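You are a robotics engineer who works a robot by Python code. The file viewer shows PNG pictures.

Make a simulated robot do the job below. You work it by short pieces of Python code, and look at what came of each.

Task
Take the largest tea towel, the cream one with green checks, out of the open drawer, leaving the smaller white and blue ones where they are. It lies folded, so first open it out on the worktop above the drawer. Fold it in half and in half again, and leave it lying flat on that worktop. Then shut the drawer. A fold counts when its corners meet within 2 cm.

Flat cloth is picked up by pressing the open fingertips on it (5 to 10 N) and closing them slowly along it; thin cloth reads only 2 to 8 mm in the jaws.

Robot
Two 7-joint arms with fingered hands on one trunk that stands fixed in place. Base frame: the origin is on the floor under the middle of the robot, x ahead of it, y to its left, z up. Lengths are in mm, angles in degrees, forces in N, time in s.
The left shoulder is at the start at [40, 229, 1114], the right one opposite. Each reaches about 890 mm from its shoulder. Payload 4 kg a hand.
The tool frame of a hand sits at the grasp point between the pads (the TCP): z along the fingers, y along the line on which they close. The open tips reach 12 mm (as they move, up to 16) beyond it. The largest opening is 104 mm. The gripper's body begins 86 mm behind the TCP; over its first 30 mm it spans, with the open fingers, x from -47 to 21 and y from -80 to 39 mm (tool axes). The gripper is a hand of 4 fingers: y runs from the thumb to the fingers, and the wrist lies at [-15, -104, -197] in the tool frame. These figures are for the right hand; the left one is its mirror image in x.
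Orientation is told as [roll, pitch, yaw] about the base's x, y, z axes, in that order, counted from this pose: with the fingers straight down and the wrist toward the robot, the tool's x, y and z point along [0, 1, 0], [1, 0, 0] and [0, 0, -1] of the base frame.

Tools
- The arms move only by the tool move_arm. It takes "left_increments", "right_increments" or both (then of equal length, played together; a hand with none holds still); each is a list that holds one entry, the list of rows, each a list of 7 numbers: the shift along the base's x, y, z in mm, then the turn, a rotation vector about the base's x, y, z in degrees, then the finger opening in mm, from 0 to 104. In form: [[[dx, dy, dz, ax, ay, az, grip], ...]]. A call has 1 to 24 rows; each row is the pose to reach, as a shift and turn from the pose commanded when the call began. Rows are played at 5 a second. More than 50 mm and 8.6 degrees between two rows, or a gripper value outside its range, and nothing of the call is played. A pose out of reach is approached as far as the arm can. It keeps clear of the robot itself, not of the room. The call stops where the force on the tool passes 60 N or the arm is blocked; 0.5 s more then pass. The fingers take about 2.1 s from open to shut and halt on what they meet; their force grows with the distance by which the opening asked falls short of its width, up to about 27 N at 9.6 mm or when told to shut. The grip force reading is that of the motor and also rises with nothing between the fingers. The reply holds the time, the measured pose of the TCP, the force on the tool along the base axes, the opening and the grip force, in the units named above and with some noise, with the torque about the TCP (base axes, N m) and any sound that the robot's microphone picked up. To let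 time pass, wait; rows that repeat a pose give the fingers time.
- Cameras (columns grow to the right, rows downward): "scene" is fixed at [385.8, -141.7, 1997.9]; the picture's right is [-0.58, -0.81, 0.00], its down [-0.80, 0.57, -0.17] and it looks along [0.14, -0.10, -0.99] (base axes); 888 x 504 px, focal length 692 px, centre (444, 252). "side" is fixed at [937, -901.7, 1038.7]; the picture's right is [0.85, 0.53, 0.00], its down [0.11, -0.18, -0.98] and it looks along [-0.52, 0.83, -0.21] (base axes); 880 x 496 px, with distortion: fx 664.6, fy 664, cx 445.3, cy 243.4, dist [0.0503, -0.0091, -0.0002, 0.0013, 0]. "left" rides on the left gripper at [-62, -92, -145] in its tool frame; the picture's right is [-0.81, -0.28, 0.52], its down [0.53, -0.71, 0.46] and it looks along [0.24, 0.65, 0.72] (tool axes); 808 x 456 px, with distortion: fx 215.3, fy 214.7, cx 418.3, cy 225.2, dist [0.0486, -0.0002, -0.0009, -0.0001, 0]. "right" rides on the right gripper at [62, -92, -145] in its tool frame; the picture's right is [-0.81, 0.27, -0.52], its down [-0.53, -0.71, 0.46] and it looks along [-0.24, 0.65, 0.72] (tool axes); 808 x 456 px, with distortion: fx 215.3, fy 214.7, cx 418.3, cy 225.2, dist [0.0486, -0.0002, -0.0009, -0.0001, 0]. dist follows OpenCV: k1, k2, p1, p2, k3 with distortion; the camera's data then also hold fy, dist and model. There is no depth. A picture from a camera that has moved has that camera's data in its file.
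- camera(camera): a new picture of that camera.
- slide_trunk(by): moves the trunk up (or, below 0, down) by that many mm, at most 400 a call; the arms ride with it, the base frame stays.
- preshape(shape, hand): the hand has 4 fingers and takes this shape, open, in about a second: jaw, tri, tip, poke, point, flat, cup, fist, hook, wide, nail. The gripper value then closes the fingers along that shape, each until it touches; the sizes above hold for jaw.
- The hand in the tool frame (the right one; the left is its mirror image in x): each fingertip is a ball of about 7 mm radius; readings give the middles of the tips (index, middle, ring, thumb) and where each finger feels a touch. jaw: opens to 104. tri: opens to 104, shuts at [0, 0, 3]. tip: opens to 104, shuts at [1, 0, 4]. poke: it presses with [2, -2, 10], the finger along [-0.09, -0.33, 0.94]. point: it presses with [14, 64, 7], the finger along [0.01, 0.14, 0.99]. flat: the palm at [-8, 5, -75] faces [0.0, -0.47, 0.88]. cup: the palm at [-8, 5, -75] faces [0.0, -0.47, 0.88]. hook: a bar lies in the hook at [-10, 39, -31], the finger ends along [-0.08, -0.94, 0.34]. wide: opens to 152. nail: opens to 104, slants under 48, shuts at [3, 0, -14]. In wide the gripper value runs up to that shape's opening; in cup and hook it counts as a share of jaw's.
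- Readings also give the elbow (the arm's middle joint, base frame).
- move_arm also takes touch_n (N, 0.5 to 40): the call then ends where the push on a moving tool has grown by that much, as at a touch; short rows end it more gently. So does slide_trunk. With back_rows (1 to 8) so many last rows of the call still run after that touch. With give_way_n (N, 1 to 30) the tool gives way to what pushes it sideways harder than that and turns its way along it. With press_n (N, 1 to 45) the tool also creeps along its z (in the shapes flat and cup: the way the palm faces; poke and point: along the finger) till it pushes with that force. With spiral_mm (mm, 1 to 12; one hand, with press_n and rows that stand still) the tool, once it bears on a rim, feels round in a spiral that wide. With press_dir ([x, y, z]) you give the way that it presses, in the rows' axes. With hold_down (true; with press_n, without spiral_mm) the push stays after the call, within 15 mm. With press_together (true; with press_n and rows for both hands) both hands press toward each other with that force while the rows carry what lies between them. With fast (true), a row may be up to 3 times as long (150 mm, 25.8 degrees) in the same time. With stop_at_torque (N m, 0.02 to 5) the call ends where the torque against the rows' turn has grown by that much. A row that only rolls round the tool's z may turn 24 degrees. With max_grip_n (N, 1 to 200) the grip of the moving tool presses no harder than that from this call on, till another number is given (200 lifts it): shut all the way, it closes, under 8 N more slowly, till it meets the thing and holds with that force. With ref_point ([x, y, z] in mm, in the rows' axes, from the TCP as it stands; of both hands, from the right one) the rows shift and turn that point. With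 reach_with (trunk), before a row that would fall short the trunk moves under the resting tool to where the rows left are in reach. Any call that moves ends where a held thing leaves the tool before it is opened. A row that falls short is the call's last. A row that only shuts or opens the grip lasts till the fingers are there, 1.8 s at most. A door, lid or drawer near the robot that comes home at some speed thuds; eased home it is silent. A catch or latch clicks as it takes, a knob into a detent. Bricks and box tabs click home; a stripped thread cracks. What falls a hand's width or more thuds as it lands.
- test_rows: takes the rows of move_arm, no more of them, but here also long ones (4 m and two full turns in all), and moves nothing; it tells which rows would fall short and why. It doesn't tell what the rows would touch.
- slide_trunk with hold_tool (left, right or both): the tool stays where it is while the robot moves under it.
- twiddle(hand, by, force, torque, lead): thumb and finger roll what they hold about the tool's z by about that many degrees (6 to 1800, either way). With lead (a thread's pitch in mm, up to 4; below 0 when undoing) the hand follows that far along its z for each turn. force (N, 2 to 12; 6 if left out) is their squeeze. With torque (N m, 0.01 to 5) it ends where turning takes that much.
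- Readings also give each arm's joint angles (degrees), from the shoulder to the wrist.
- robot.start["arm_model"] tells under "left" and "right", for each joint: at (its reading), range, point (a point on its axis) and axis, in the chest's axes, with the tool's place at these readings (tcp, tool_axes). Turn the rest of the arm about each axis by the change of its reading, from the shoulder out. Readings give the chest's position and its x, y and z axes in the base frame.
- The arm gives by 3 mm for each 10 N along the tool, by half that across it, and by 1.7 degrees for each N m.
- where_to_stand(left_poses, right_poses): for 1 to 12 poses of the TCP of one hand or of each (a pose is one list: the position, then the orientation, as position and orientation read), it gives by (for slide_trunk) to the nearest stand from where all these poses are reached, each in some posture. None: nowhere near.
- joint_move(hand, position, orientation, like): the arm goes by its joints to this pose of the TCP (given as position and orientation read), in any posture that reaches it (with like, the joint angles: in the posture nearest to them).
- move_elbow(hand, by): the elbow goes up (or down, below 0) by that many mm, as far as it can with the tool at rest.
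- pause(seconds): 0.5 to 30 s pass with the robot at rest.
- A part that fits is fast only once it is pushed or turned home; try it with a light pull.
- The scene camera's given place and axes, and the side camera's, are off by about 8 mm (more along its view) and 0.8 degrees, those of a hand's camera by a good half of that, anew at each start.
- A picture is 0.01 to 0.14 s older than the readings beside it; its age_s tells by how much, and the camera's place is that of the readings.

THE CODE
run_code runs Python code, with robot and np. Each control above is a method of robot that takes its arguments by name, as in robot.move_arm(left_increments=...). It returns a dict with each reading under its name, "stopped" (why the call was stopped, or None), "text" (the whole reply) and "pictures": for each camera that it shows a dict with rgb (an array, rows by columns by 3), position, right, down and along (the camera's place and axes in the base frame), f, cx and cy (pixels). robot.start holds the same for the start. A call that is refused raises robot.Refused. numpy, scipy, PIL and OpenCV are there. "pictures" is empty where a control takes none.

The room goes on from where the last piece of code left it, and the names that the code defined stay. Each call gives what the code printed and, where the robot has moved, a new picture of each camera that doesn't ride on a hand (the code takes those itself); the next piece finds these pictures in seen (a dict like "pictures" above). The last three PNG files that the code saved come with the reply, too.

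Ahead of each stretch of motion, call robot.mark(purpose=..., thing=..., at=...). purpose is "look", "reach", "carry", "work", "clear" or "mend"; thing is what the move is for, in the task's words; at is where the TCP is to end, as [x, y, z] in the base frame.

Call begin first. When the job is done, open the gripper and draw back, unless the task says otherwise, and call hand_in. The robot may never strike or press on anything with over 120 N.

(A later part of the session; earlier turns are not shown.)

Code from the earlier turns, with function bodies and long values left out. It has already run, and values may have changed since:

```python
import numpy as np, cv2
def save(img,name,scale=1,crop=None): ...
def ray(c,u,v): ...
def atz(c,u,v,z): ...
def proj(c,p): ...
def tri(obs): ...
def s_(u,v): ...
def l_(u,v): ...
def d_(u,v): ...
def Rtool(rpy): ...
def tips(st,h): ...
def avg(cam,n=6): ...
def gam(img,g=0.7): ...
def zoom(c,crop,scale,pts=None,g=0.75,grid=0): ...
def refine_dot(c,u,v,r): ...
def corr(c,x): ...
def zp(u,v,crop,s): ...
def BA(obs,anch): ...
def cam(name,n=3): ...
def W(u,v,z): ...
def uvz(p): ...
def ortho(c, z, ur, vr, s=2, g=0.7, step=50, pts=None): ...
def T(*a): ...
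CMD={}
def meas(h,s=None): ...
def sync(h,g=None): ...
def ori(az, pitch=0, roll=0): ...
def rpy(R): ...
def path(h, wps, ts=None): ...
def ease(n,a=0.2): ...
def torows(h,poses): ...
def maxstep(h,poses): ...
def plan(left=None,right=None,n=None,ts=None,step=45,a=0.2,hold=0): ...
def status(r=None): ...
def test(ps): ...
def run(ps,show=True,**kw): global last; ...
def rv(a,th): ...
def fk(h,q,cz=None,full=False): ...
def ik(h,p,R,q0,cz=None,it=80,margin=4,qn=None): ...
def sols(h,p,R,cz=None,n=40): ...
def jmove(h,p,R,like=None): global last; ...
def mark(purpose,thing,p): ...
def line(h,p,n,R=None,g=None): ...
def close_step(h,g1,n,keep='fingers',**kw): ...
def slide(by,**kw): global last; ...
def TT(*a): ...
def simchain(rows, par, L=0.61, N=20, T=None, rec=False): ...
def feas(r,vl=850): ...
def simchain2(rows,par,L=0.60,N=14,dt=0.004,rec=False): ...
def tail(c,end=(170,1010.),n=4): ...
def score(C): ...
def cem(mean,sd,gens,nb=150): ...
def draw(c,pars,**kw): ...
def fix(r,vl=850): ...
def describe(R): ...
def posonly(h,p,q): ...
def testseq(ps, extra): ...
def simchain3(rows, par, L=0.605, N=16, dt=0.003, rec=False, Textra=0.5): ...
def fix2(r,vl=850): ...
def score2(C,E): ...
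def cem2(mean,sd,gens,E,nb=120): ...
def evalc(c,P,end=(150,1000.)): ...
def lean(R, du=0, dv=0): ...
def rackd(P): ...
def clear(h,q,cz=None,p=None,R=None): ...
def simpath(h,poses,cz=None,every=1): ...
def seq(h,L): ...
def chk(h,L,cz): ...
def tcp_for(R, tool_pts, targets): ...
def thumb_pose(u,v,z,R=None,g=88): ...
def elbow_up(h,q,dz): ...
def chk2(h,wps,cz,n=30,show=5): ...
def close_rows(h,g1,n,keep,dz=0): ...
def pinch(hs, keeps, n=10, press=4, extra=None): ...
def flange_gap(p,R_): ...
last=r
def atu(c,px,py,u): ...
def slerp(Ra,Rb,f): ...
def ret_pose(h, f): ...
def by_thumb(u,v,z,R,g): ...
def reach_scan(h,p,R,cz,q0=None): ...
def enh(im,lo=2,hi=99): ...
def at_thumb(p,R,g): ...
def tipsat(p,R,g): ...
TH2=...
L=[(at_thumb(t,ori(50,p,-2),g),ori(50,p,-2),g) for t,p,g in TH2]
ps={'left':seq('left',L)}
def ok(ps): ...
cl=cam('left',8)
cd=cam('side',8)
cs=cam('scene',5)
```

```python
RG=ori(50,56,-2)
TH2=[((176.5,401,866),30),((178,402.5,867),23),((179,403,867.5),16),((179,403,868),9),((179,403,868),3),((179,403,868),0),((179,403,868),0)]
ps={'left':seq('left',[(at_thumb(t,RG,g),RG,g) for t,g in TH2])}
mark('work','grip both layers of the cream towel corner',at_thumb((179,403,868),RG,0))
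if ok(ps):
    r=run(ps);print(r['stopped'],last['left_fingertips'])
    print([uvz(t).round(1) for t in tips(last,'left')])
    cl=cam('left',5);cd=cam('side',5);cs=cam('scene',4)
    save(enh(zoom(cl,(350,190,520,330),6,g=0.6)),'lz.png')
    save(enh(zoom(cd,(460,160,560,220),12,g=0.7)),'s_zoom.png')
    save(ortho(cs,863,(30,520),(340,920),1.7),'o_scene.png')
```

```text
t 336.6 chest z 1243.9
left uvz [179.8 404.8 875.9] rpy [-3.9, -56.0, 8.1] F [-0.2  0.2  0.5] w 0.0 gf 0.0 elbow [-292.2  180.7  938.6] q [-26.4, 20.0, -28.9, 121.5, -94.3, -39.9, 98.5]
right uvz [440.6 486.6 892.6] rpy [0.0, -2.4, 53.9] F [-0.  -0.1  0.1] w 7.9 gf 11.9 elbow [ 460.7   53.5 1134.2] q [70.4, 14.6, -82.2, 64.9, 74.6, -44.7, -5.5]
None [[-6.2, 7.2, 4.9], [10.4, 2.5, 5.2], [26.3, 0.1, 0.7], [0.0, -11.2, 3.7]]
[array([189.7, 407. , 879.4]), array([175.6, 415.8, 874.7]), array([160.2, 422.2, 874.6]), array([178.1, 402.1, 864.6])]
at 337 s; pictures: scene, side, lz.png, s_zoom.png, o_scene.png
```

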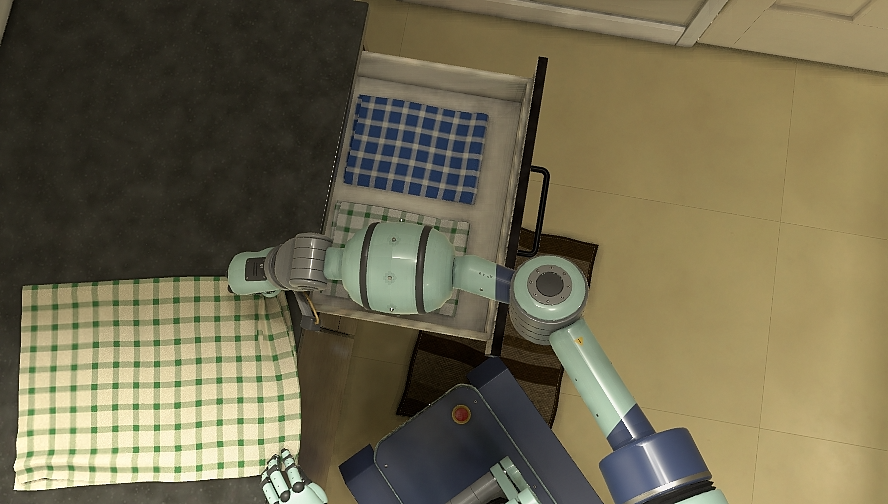

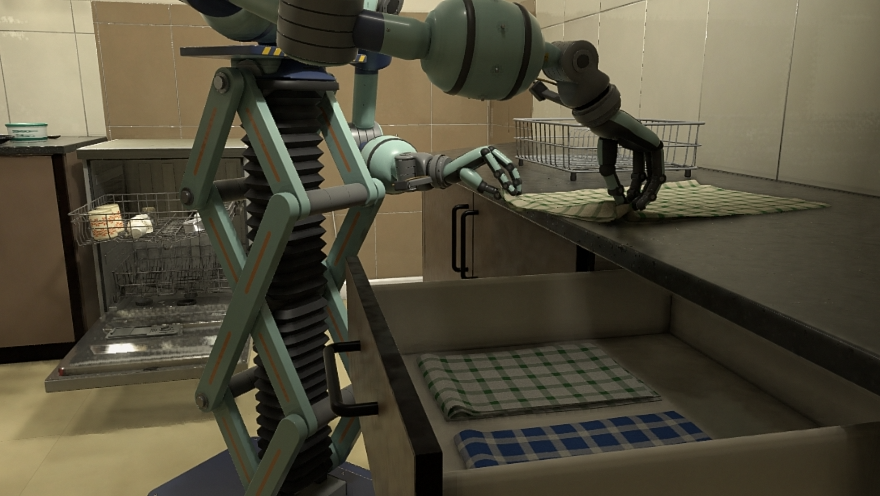

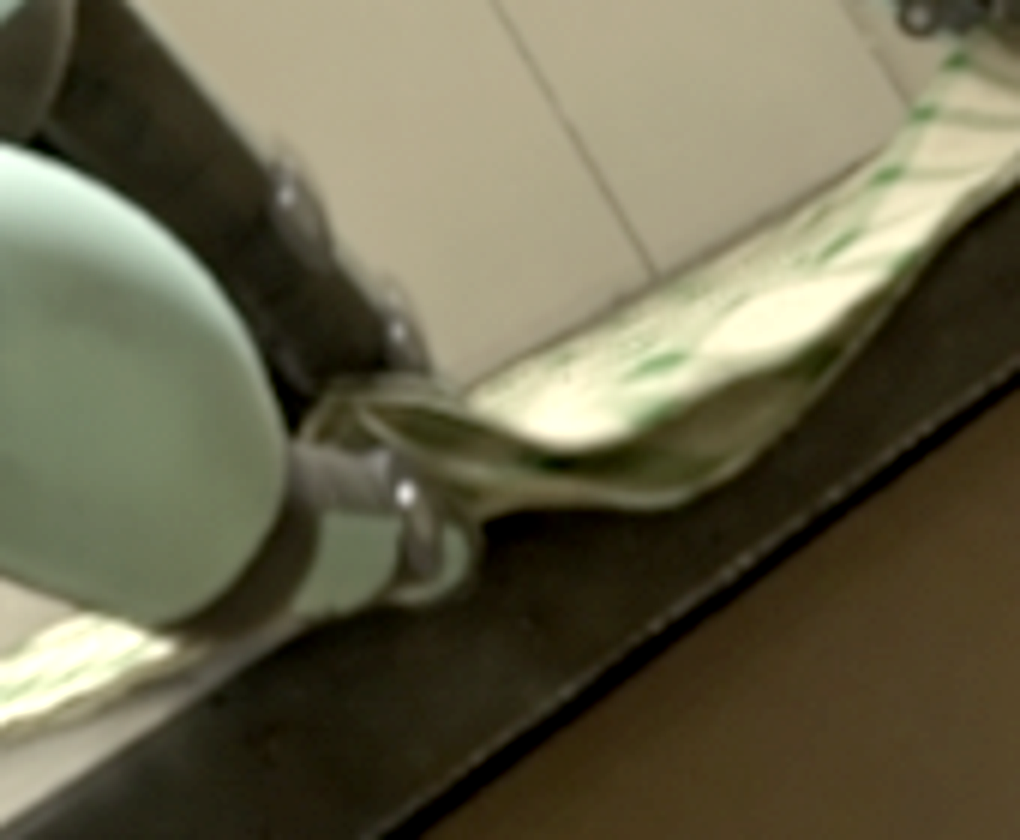

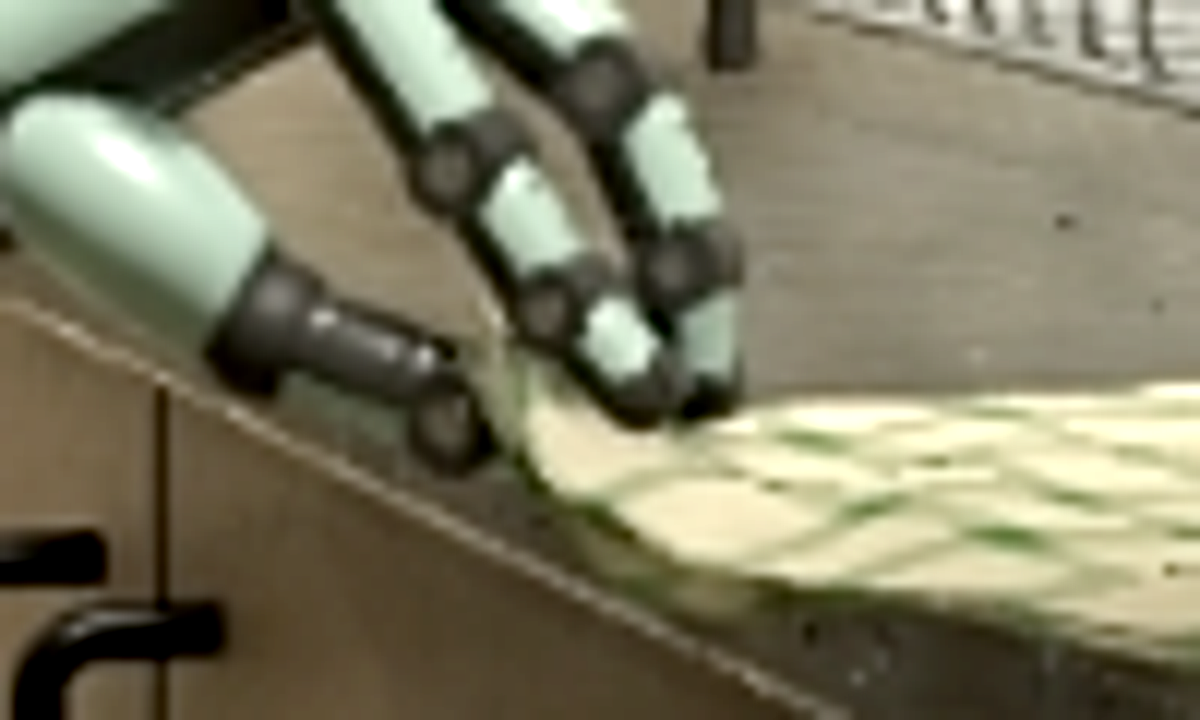

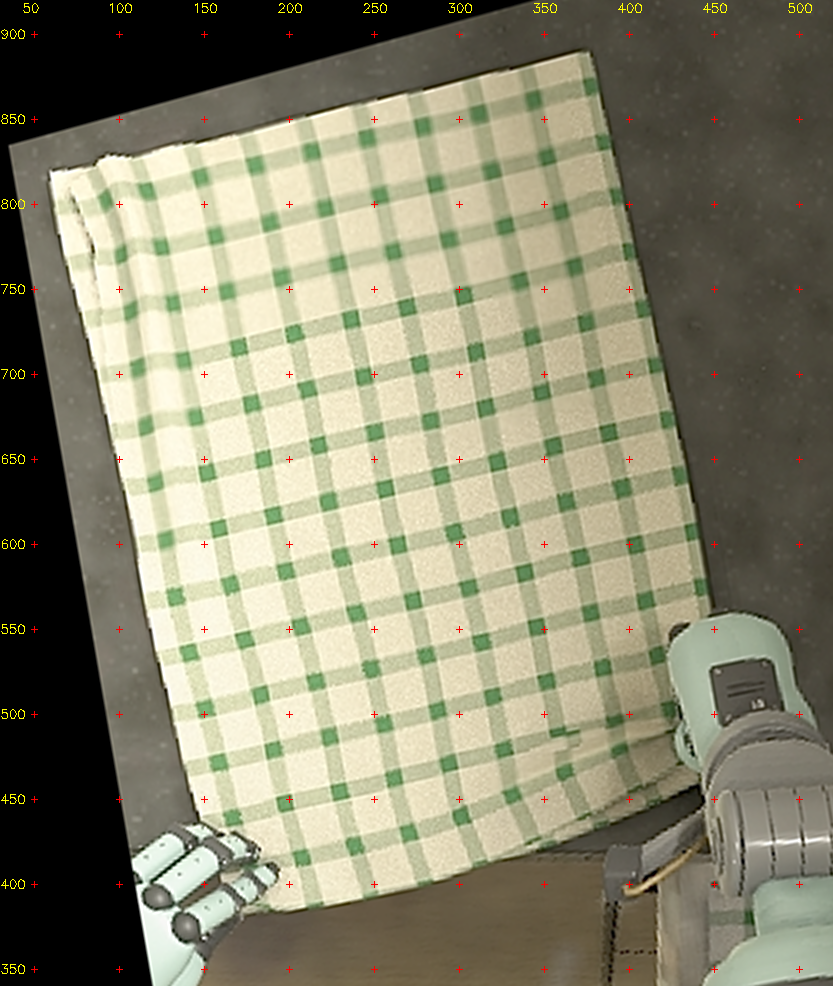

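```python
print(last['text']);print([k for k in last.keys()])
```

```text
time_s: 336.6
left_position: [412.8, 160.5, 875.9]
left_orientation: [-3.9, -56.0, 8.1]
left_wrist_force: [0.0, 0.3, 0.5]
left_wrist_torque: [-0.01, 0.0, 0.01]
left_gripper_width: 0.0
left_grasp_force: 0.0
left_shape: jaw
left_fingertips: [[-6.2, 7.2, 4.9], [10.4, 2.5, 5.2], [26.3, 0.1, 0.7], [0.0, -11.2, 3.7]]
left_joint angles: [-26.4, 20.0, -28.9, 121.5, -94.3, -39.9, 98.5]
left_elbow: [-80.0, 334.1, 938.6]
right_position: [655.5, 34.8, 892.6]
right_orientation: [0.0, -2.4, 53.9]
right_wrist_force: [-0.1, -0.1, 0.1]
right_wrist_torque: [0.03, 0.0, -0.04]
right_gripper_width: 7.9
right_grasp_force: 11.9
right_shape: jaw
right_fingertips: [[6.1, 10.0, 2.7], [-10.9, 9.4, 3.4], [-28.0, 6.1, 0.2], [1.1, -4.4, 0.2]]
right_joint angles: [70.4, 14.6, -82.2, 64.9, 74.6, -44.7, -5.5]
right_elbow: [364.6, -286.6, 1134.2]
left joints allow a turn about the tool's z of: [280.0, 0.0]
trunk travel left (down, up): [-449.0, 58.0]
chest position: [16.9, -0.3, 1243.9]
chest axes: [[0.9999, 0.0, -0.0134], [0.0, 1.0, 0.0], [0.0134, 0.0, 0.9999]]
stops so far: 1, the hardest at 97 N
['stopped', 'text', 'time_s', 'left_position', 'left_orientation', 'left_wrist_force', 'left_wrist_torque', 'left_gripper_width', 'left_grasp_force', 'left_shape', 'left_fingertips', 'left_joint angles', 'left_elbow', 'right_position', 'right_orientation', 'right_wrist_force', 'right_wrist_torque', 'right_gripper_width', 'right_grasp_force', 'right_shape', 'right_fingertips', 'right_joint angles', 'right_elbow', "left joints allow a turn about the tool's z of", 'trunk travel left (down, up)', 'chest position', 'chest axes', 'stops so far', 'pictures']
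at 337 s; pictures: none, as the robot has not moved
```

```python
CMD['left'][2]=0
WL=[((178,430,925),ori(53,46,-2),0),((172,500,1010),ori(58,28,0),0),((162,540,1110),ori(61,17,0),0),((150,505,1215),ori(61,12,-4),0),((140,458,1306),ori(60,10,-8),0)]
WR=[((441,503,930),ori(98,4,0),0),((439,555,1003),ori(95,10,0),0),((434,568,1092),ori(92,16,0),0),((426,513,1190),ori(89,19,0),0),((417,458,1278),ori(87,20,0),0)]
TS=[0.12,0.35,0.57,0.79,1]
psL=plan(left=WL,right=WR,ts=TS,n=24,a=0.15)
test(psL)
for a_,b_ in list(zip(psL['left'],psL['right']))[::2]: print(uvz(a_[0]).round(0),uvz(b_[0]).round(0),round(np.linalg.norm(a_[0]-b_[0])))
simpath('left',psL['left'],1244,3)
```

```text
24 rows: every row is in reach
left fingertips at the last pose, as now bent (base frame): [[426.0, 219.0, 1303.0], [424.0, 237.0, 1299.0], [414.0, 252.0, 1302.0], [411.0, 222.0, 1299.0]]
right fingertips at the last pose, as now bent (base frame): [[623.0, 43.0, 1276.0], [634.0, 30.0, 1276.0], [643.0, 15.0, 1278.0], [616.0, 31.0, 1273.0]]
[180. 408. 883.] [441. 487. 900.] 273
[179. 420. 909.] [441. 496. 918.] 273
[177. 444. 944.] [441. 514. 946.] 273
[175. 476. 978.] [440. 539. 974.] 273
[ 172.  502. 1014.] [ 439.  556. 1006.] 273
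[ 168.  525. 1055.] [ 437.  564. 1043.] 272
[ 163.  539. 1099.] [ 435.  568. 1082.] 274
[ 158.  534. 1144.] [ 432.  558. 1123.] 275
[ 153.  516. 1189.] [ 428.  530. 1166.] 277
[ 148.  498. 1232.] [ 424.  503. 1207.] 278
[ 144.  477. 1273.] [ 421.  479. 1245.] 278
[ 141.  462. 1299.] [ 418.  462. 1271.] 278
0 [180. 408. 883.] 0.0 [-27.  18. -27. 124. -88. -38.  91.] ('h2', 251) ('h5', 30) {'elbow': 384, 'fore1': 376, 'bulb': 312, 'wrist': 317} [-289.  171.  937.]
3 [178. 431. 927.] 0.1 [-23.  18. -24. 136. -54. -47.  59.] ('h2', 232) ('h5', 73) {'elbow': 367, 'fore1': 354, 'bulb': 289, 'wrist': 296} [-272.  188.  928.]
6 [175. 476. 978.] 18.0 [ -6.  20. -21. 140. -30. -70.  41.] ('h4', 208) ('h5', 123) {'elbow': 294, 'fore1': 283, 'bulb': 232, 'wrist': 270} [-211.  262.  915.]
9 [ 170.  514. 1034.] 18.5 [ 16.  21. -15. 140.  -8. -98.  32.] ('bulb', 183) ('bulb', 148) {'elbow': 199, 'fore1': 196, 'bulb': 183, 'wrist': 272} [-133.  356.  940.]
12 [ 163.  539. 1099.] 0.1 [  37.   42.  -22.  140.   19. -111.   51.] ('elbow', 94) ('elbow', 133) {'elbow': 94, 'fore1': 152, 'bulb': 183, 'wrist': 302} [-158.  476. 1049.]
15 [ 156.  526. 1167.] 0.0 [  64.   55.  -39.  138.   46. -111.   71.] ('elbow', 152) ('elbow', 259) {'elbow': 152, 'fore1': 228, 'bulb': 253, 'wrist': 363} [-181.  527. 1174.]
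18 [ 148.  498. 1232.] 0.0 [  88.   58.  -50.  136.   65. -111.   79.] ('elbow', 227) ('elbow', 340) {'elbow': 227, 'fore1': 307, 'bulb': 327, 'wrist': 431} [-185.  533. 1256.]
21 [ 142.  469. 1288.] 0.3 [ 104.   57.  -56.  132.   77. -111.   83.] ('elbow', 282) ('elbow', 395) {'elbow': 282, 'fore1': 366, 'bulb': 387, 'wrist': 488} [-186.  527. 1311.]
23 [ 140.  458. 1306.] 0.1 [ 109.   56.  -58.  131.   81. -111.   85.] ('elbow', 300) ('elbow', 413) {'elbow': 300, 'fore1': 386, 'bulb': 406, 'wrist': 508} [-186.  523. 1329.]
at 337 s; pictures: scene, side
```

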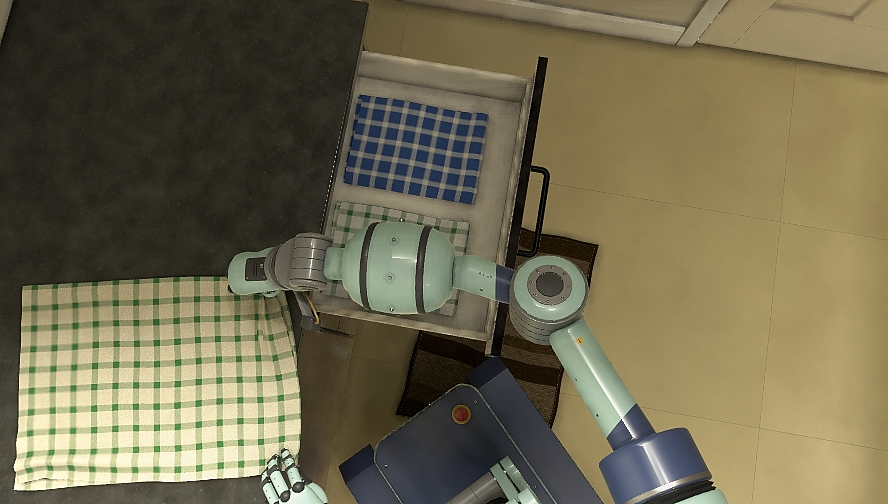

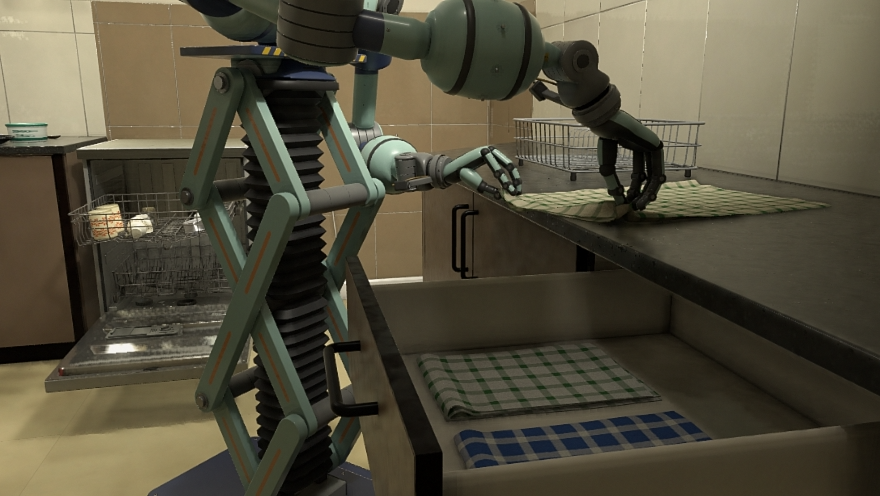

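```python
mark('work','fold the cream towel a second time',(417,458,1278))
ps=plan(left=[((179.5,409,890),ori(50,55,-2),0),((179,428,925),ori(54,47,-2),0)],right=[((440.6,489,901),ori(99,2.5,0),0),((441,502,928),ori(98,4,0),0)],ts=[0.35,1],n=6)
if ok(ps):
    r=run(ps);print(r['stopped'],last['left_fingertips'])
    cl=cam('left',5);cd=cam('side',5);cs=cam('scene',4)
    save(enh(zoom(cl,(330,150,580,380),4.2,g=0.6)),'lz.png')
    save(enh(zoom(cd,(460,120,720,240),5.5,g=0.7)),'s_zoom.png')
```

```text
t 339.1 chest z 1243.9
left uvz [180.2 426.3 924.2] rpy [-3.3, -47.1, 11.7] F [ 0.7 -0.1  1.1] w 0.0 gf 11.9 elbow [-270.9  178.7  928.1] q [-23.3, 17.6, -25.6, 134.3, -61.2, -45.5, 64.2]
right uvz [440.8 503.6 926.3] rpy [-0.3, -4.2, 53.3] F [-0.2 -0.5 -0.4] w 7.9 gf 12.6 elbow [ 457.9   60.3 1147.2] q [72.6, 13.2, -80.4, 64.0, 74.9, -45.9, -4.9]
None [[-7.1, 3.2, 3.7], [10.4, 4.0, 4.8], [26.3, 0.1, 0.7], [-0.2, -11.8, 5.4]]
at 339 s; pictures: scene, side, lz.png, s_zoom.png
```

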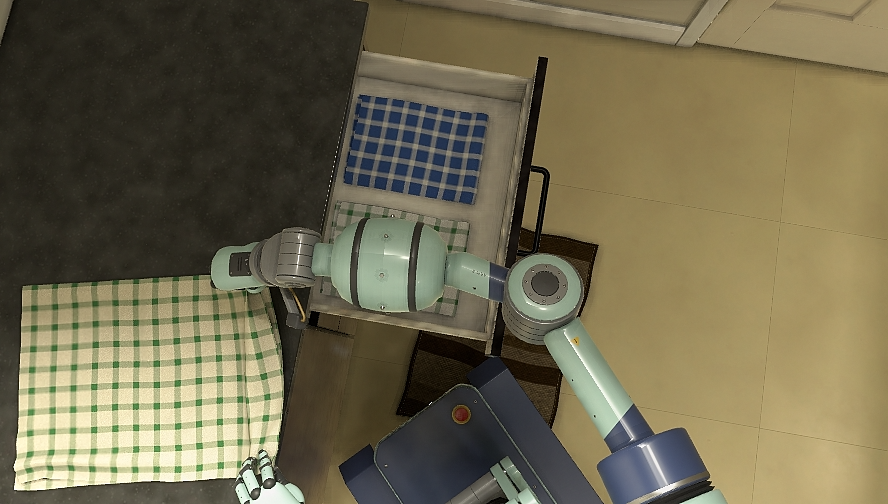

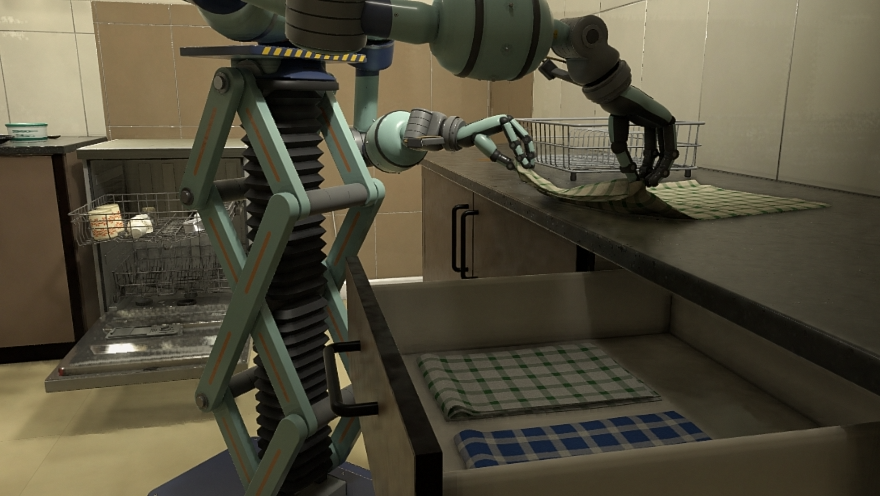

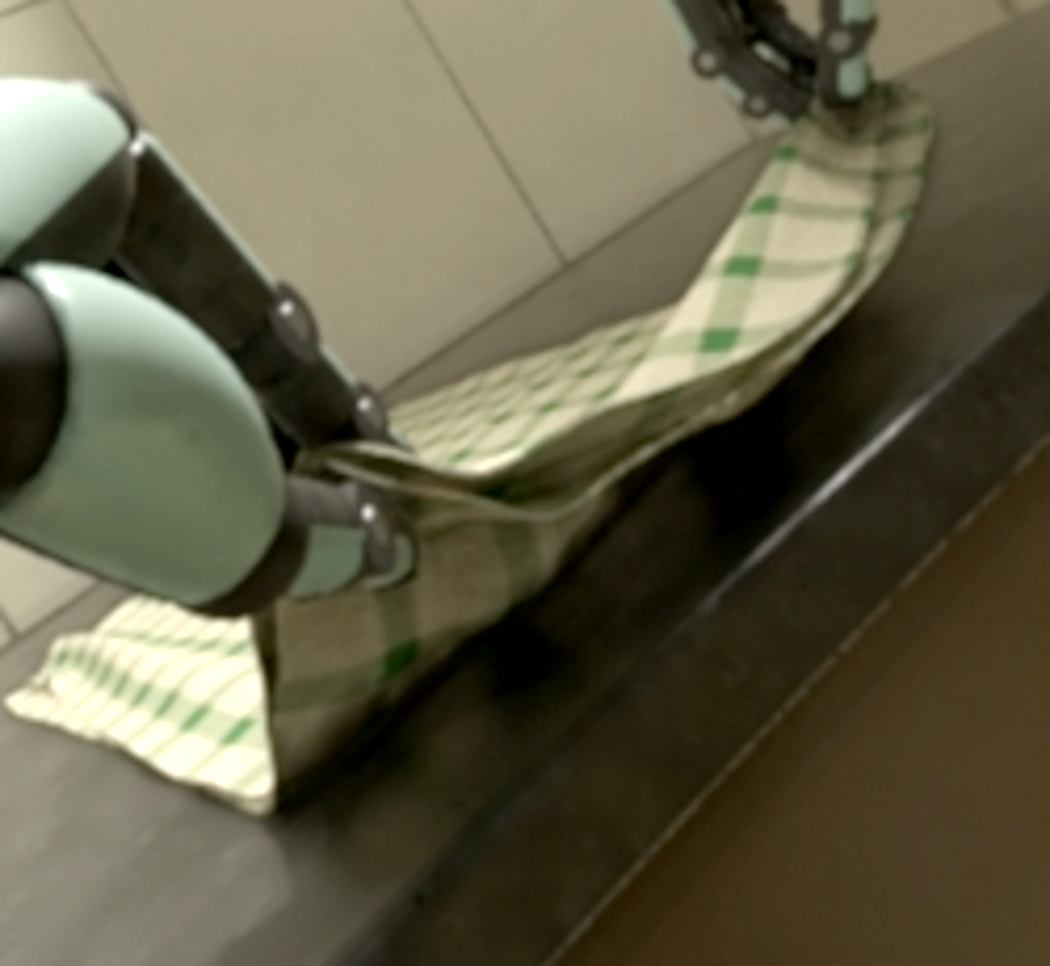

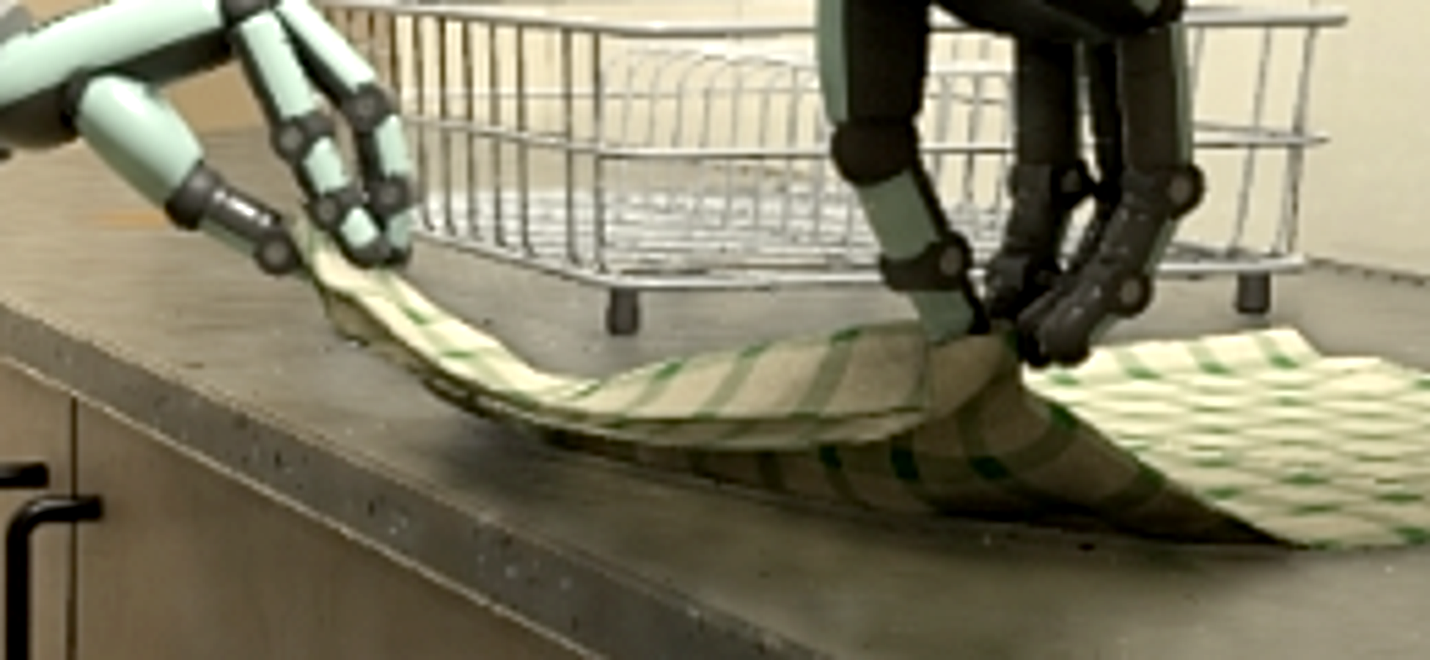

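```python
WL=[((178,512,1012),ori(62,28,0),0),((168,555,1110),ori(63,17,0),0),((153,515,1215),ori(61,12,-4),0),((140,458,1308),ori(60,10,-8),0)]
WR=[((445,568,1005),ori(95,10,0),0),((440,585,1092),ori(92,16,0),0),((429,524,1190),ori(89,19,0),0),((417,458,1280),ori(87,20,0),0)]
TS=[0.26,0.5,0.75,1]
psL=plan(left=WL,right=WR,ts=TS,n=24,a=0.2)
print([round(np.linalg.norm(a_[0]-b_[0])) for a_,b_ in zip(psL['left'],psL['right'])])
simpath('left',psL['left'],1244,3)
if ok(psL):
    r=run(psL);print(r['stopped'],[l for l in r['text'].split('\n') if 'reach' in l])
    cl=cam('left',4);cr=cam('right',4);cd=cam('side',4);cs=cam('scene',4)
    save(np.vstack([gam(cl['rgb'],0.75),gam(cr['rgb'],0.75)]),'hands.png')
    save(enh(zoom(cd,(470,0,720,240),4,g=0.7)),'s_zoom.png')
```

```text
[273, 273, 273, 274, 274, 274, 273, 272, 272, 272, 273, 274, 275, 276, 276, 277, 277, 278, 278, 278, 278, 278, 278, 278]
0 [179. 434. 930.] 0.0 [-21.  19. -25. 136. -55. -49.  60.] ('h2', 231) ('h5', 76) {'elbow': 361, 'fore1': 350, 'bulb': 287, 'wrist': 298} [-268.  194.  927.]
3 [179. 469. 960.] 1.5 [-12.  20. -22. 140. -37. -63.  47.] ('h4', 212) ('h5', 105) {'elbow': 315, 'fore1': 304, 'bulb': 247, 'wrist': 273} [-234.  240.  918.]
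6 [ 178.  511. 1010.] 8.2 [  7.  17. -17. 140. -20. -89.  33.] ('bulb', 199) ('bulb', 114) {'elbow': 246, 'fore1': 236, 'bulb': 199, 'wrist': 267} [-147.  309.  919.]
9 [ 173.  545. 1069.] 0.0 [  22.   17.   -9.  139.   -6. -106.   25.] ('bulb', 179) ('elbow', 34) {'elbow': 186, 'fore1': 182, 'bulb': 179, 'wrist': 279} [-91. 369. 950.]
12 [ 165.  552. 1131.] 3.6 [  40.  -19.   14.  136.  -30. -111.  -20.] ('h5', 228) ('bulb', 252) {'elbow': 303, 'fore1': 288, 'bulb': 257, 'wrist': 325} [ 108.  281. 1012.]
15 [ 156.  526. 1193.] 89.2 [  43.  -19.    7.  138.  -38. -111.  -19.] ('h5', 270) ('bulb', 288) {'elbow': 303, 'fore1': 306, 'bulb': 300, 'wrist': 388} [ 118.  286. 1024.]
18 [ 148.  496. 1251.] 86.0 [  46.  -19.    3.  140.  -38. -111.  -17.] ('elbow', 303) ('h5', 389) {'elbow': 303, 'fore1': 320, 'bulb': 332, 'wrist': 434} [ 128.  293. 1039.]
21 [ 142.  468. 1294.] 117.1 [  48.  -19.   -2.  140.  -40. -111.  -15.] ('elbow', 305) ('h5', 431) {'elbow': 305, 'fore1': 333, 'bulb': 361, 'wrist': 477} [ 135.  297. 1051.]
23 [ 140.  458. 1308.] 127.7 [  49.  -19.   -3.  140.  -41. -111.  -14.] ('elbow', 306) ('h5', 444) {'elbow': 306, 'fore1': 338, 'bulb': 371, 'wrist': 491} [ 138.  298. 1055.]
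t 345.3 chest z 1243.3
left uvz [ 139.7  457.1 1308.5] rpy [-8.0, -10.0, 16.4] F [ 0.4 -0.6 -0.5] w 0.0 gf 12.0 elbow [-175.7  525.8 1314.5] q [104.6, 54.9, -51.4, 131.9, 80.2, -115.0, 84.6]
right uvz [ 416.8  460.6 1277.5] rpy [0.2, -19.7, 41.7] F [0.1 0.8 0.4] w 7.8 gf 12.4 elbow [ 502.6    4.8 1308.1] q [100.0, 25.0, -71.2, 90.9, 73.5, -61.4, 29.1]
None []
at 347 s; pictures: scene, side, hands.png, s_zoom.png
```

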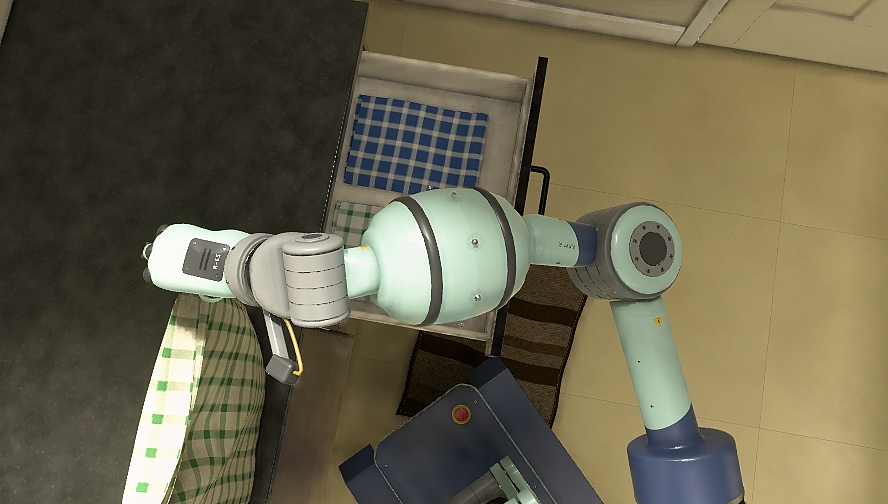

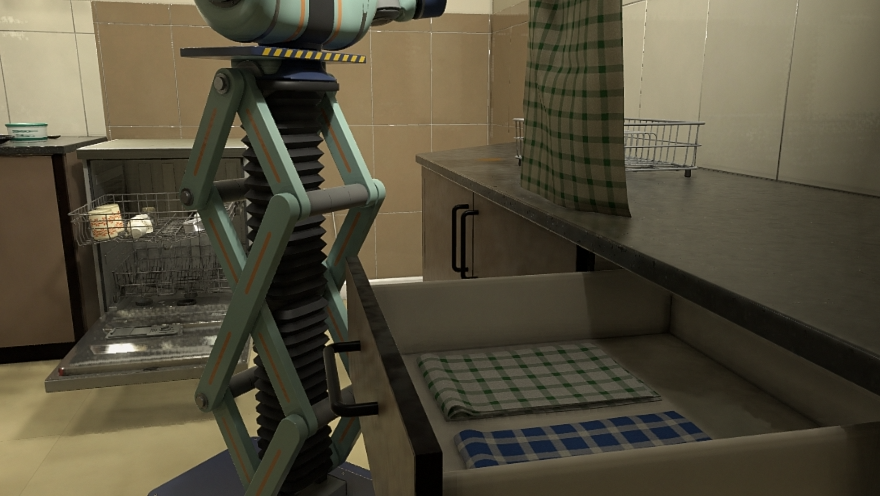

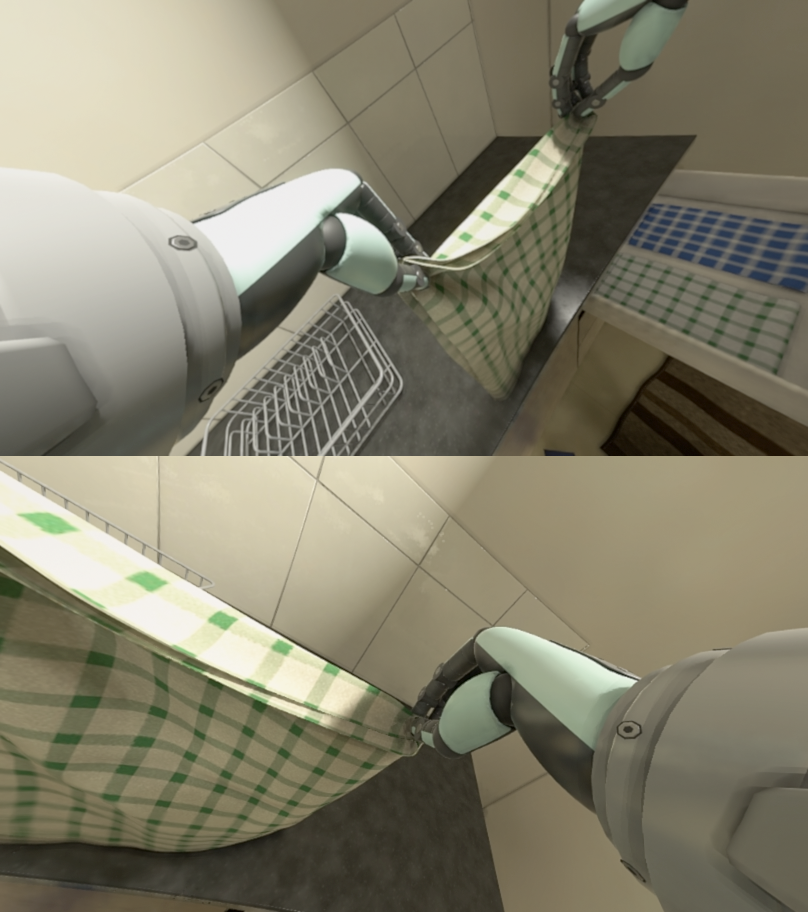

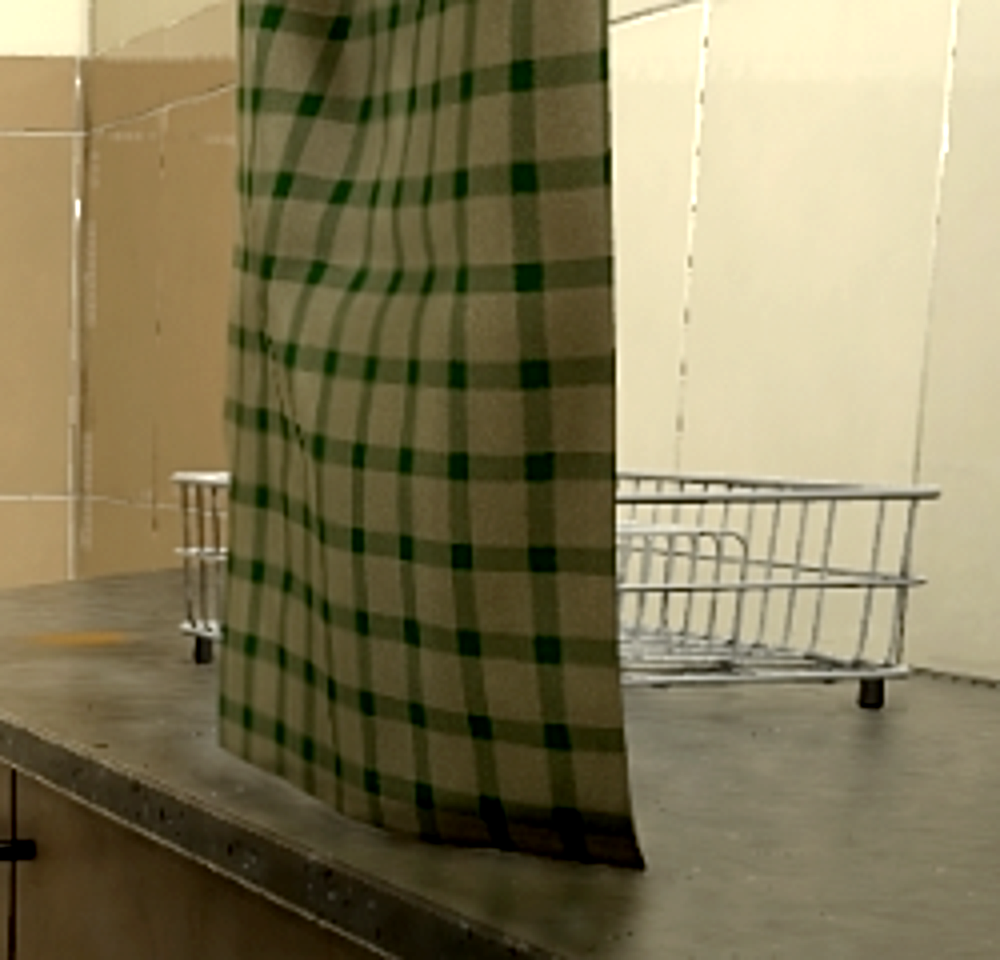

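```python
save(enh(zoom(cl,(400,230,600,420),5.2,g=0.6)),'lz.png')
save(enh(zoom(cs,(150,280,310,504),4.5,g=0.6)),'sz.png')
save(enh(zoom(cd,(505,150,655,230),9,g=0.55)),'s_zoom.png')
```

```text
at 347 s; pictures: lz.png, sz.png, s_zoom.png
```

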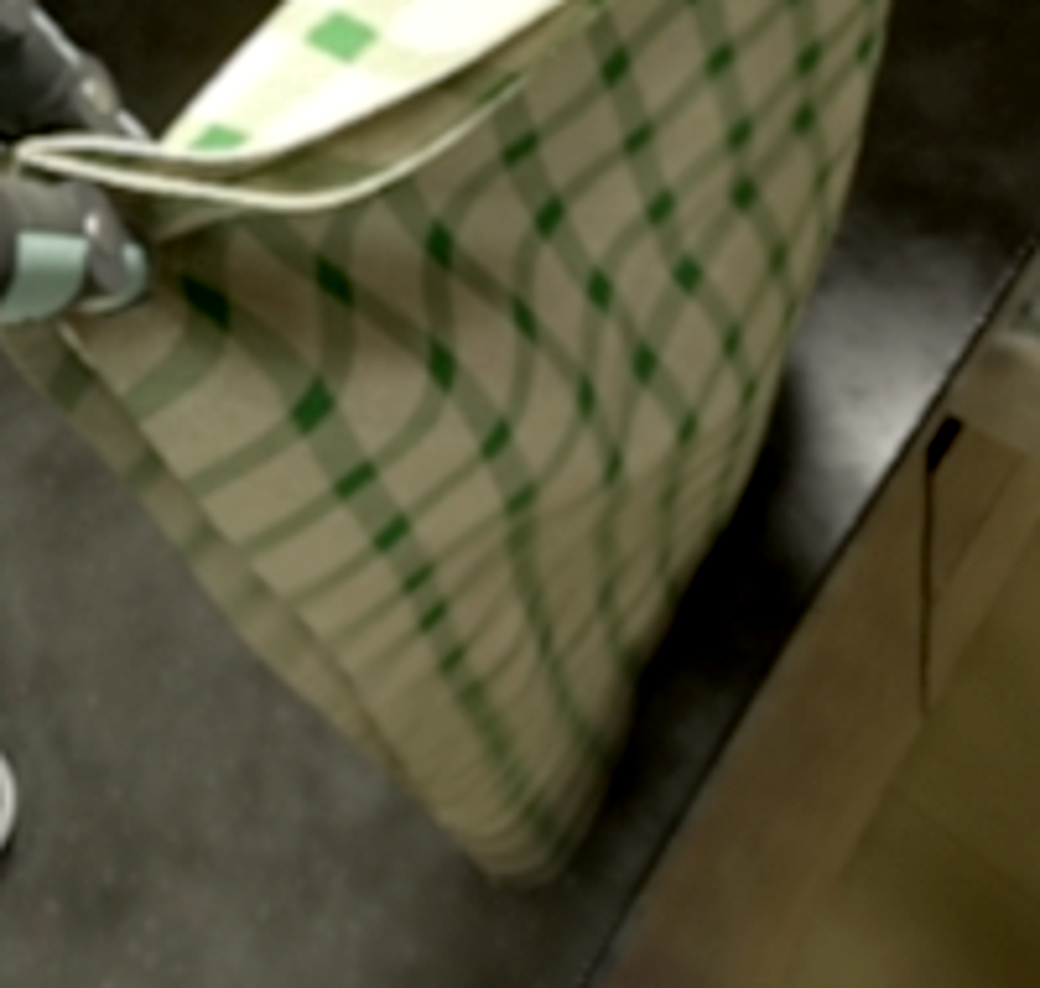

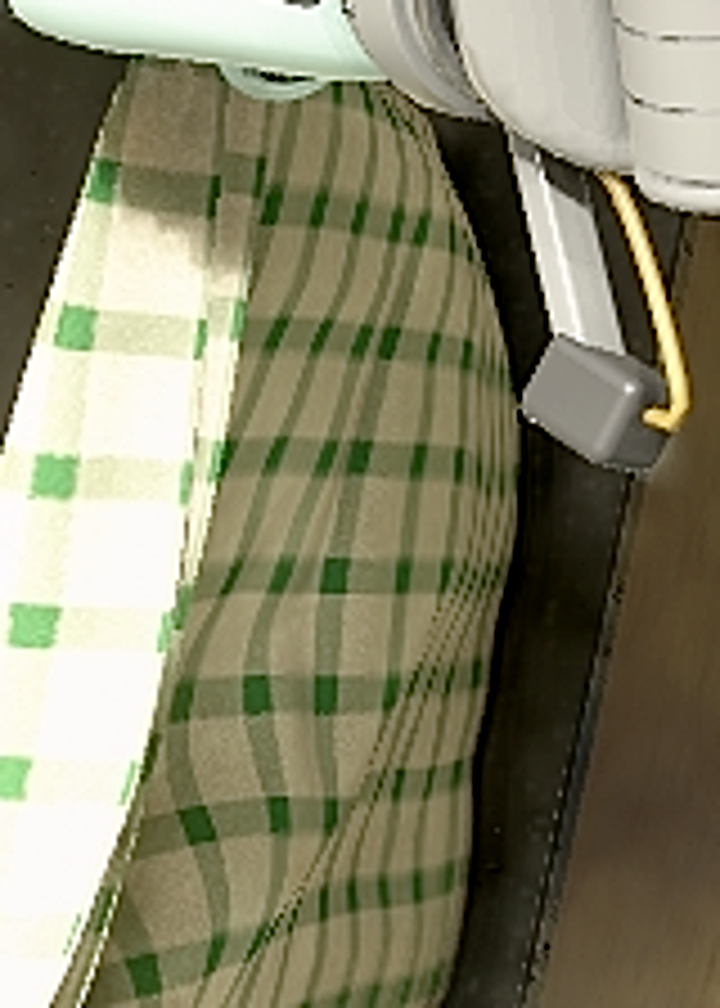

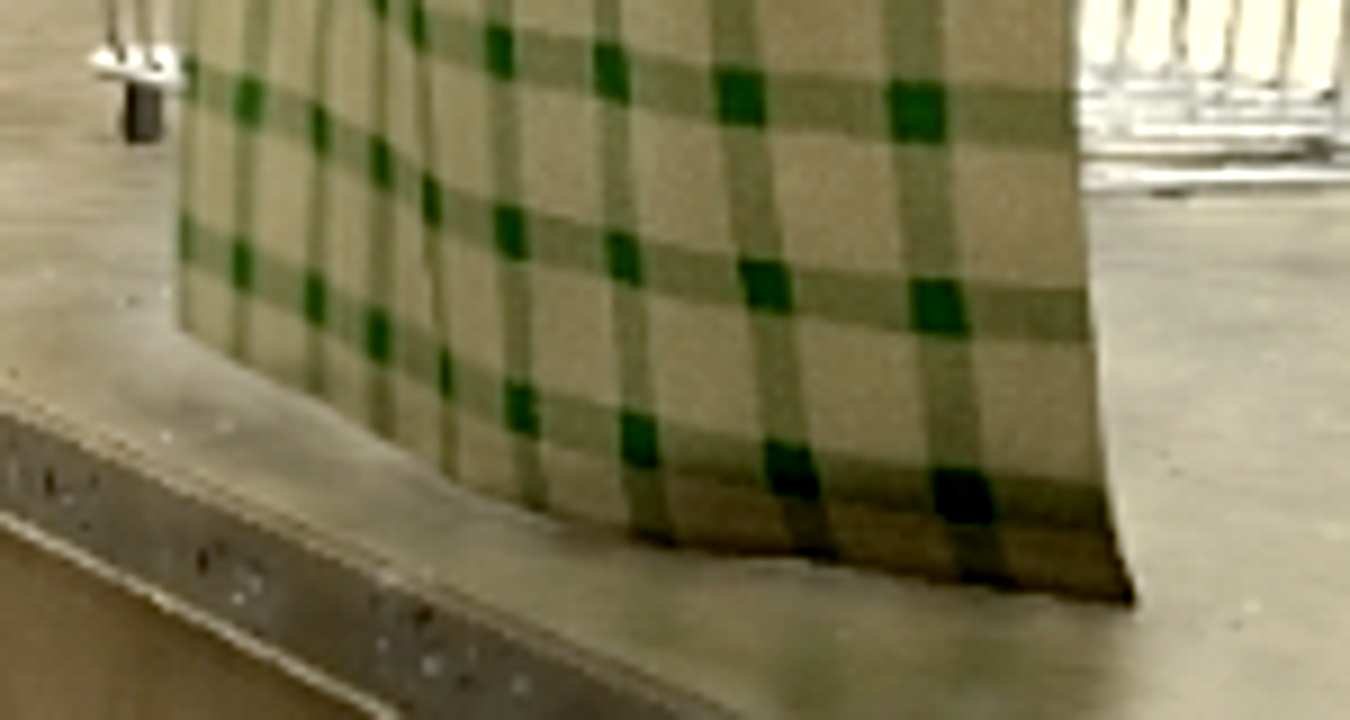

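```python
C2=((505,150),9);C3=((150,280),4.5)
P=[(182,330),(240,362),(318,398),(380,438),(452,483),(530,512),(655,545),(808,560),(985,585),(1133,603)]
for p in P: print(p,[uvz(atz(cd,*zp(*p,*C2),z)).round(0)[:2].tolist() for z in (861,866,871,876)])
print('scene silhouette',[uvz(atz(cs,*zp(*p,*C3),866)).round(0)[:2].tolist() for p in [(445,1000),(468,900),(473,790),(490,680),(515,570),(520,470),(510,360),(470,230),(425,120)]])
print('left cam corner',[uvz(atz(cl,*zp(505,888,(400,230),5.2),z)).round(0).tolist() for z in (861,876)], TT((cl,*zp(505,888,(400,230),5.2)),(cd,*zp(182,330,*C2))))
print('right cam silhouette',[uvz(atz(cr,x,y,866)).round(0)[:2].tolist() for x,y in [(5,388),(100,391),(170,395),(230,388),(280,372)]])
save(enh(zoom(cr,(0,250,440,456),3,g=0.6)),'rz.png')
```

```text
(182, 330) [[24.0, 485.0], [59.0, 472.0], [94.0, 459.0], [129.0, 446.0]]
(240, 362) [[76.0, 479.0], [110.0, 467.0], [144.0, 454.0], [177.0, 441.0]]
(318, 398) [[131.0, 476.0], [163.0, 464.0], [195.0, 451.0], [228.0, 438.0]]
(380, 438) [[186.0, 468.0], [216.0, 456.0], [247.0, 444.0], [278.0, 431.0]]
(452, 483) [[242.0, 460.0], [271.0, 448.0], [301.0, 436.0], [330.0, 424.0]]
(530, 512) [[277.0, 462.0], [306.0, 449.0], [334.0, 437.0], [362.0, 425.0]]
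(655, 545) [[316.0, 469.0], [343.0, 457.0], [370.0, 444.0], [398.0, 432.0]]
(808, 560) [[337.0, 489.0], [363.0, 476.0], [390.0, 463.0], [416.0, 450.0]]
(985, 585) [[367.0, 508.0], [392.0, 494.0], [418.0, 481.0], [444.0, 467.0]]
(1133, 603) [[388.0, 524.0], [413.0, 510.0], [438.0, 496.0], [464.0, 482.0]]
scene silhouette [[105.0, 446.0], [139.0, 446.0], [176.0, 452.0], [214.0, 454.0], [253.0, 453.0], [287.0, 458.0], [325.0, 470.0], [368.0, 494.0], [405.0, 519.0]]
left cam corner [[92.0, 454.0, 861.0], [93.0, 451.0, 876.0]] (array([ 93.5, 455.8, 870.5]), [3.4, 3.4])
right cam silhouette [[141.0, 443.0], [209.0, 451.0], [275.0, 458.0], [336.0, 478.0], [392.0, 513.0]]
at 347 s; pictures: rz.png
```

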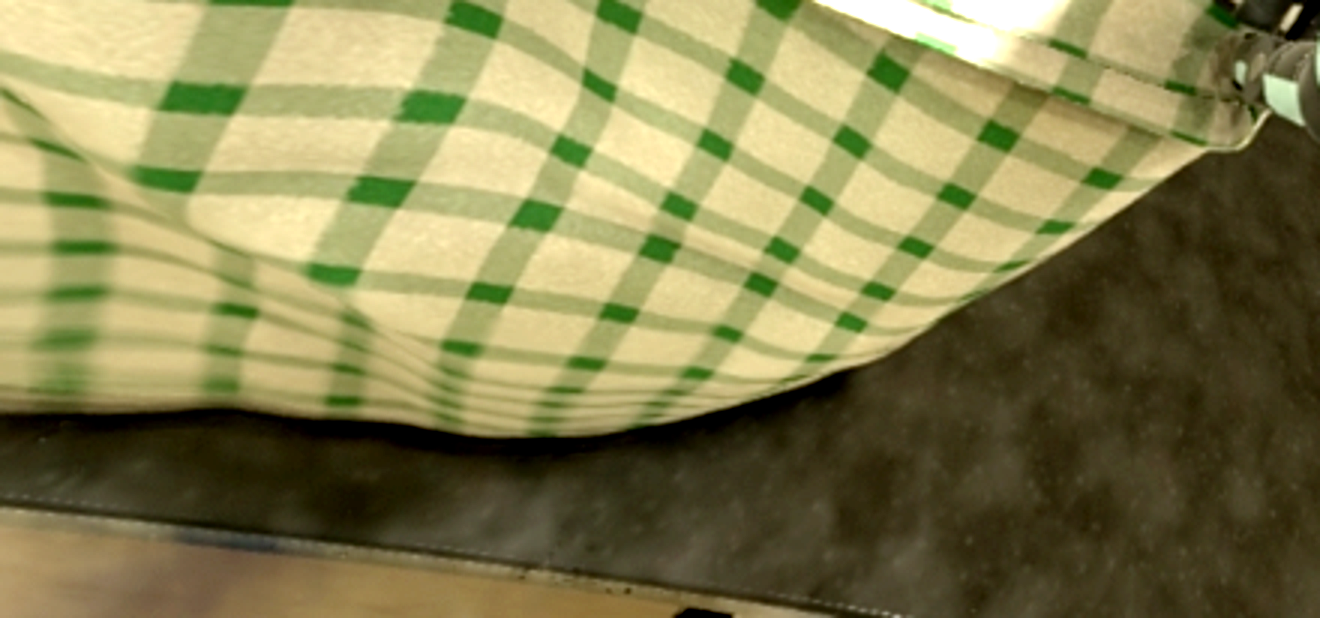

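```python
ps=plan(left=[((139,457,1306),ori(59,10,-10),0)],right=[((419,453,1297),ori(87,18,0),0)],n=4)
if ok(ps):
    r=run(ps);print(r['stopped'])
    cl=cam('left',4);cr=cam('right',4);cd=cam('side',4);cs=cam('scene',4)
    save(enh(zoom(cl,(400,100,620,420),3.2,g=0.6)),'lz.png')
    save(enh(zoom(cs,(130,260,310,504),4,g=0.6)),'sz.png')
    save(enh(zoom(cd,(505,100,655,230),7,g=0.55)),'s_zoom.png')
```

```text
t 348.5 chest z 1243.1
left uvz [ 139.2  456.  1304.6] rpy [-9.8, -9.9, 15.9] F [ 0.9  0.7 -0.3] w 0.0 gf 11.8 elbow [-200.9  516.1 1326.2] q [109.7, 58.9, -58.0, 132.9, 82.5, -108.4, 85.5]
right uvz [ 418.2  453.6 1293.7] rpy [-0.1, -18.1, 41.8] F [-1.  -0.1 -1.3] w 7.8 gf 12.8 elbow [ 495.9    7.9 1320.7] q [102.1, 24.2, -70.5, 88.4, 76.6, -64.3, 26.8]
None
at 349 s; pictures: scene, side, lz.png, sz.png, s_zoom.png
```

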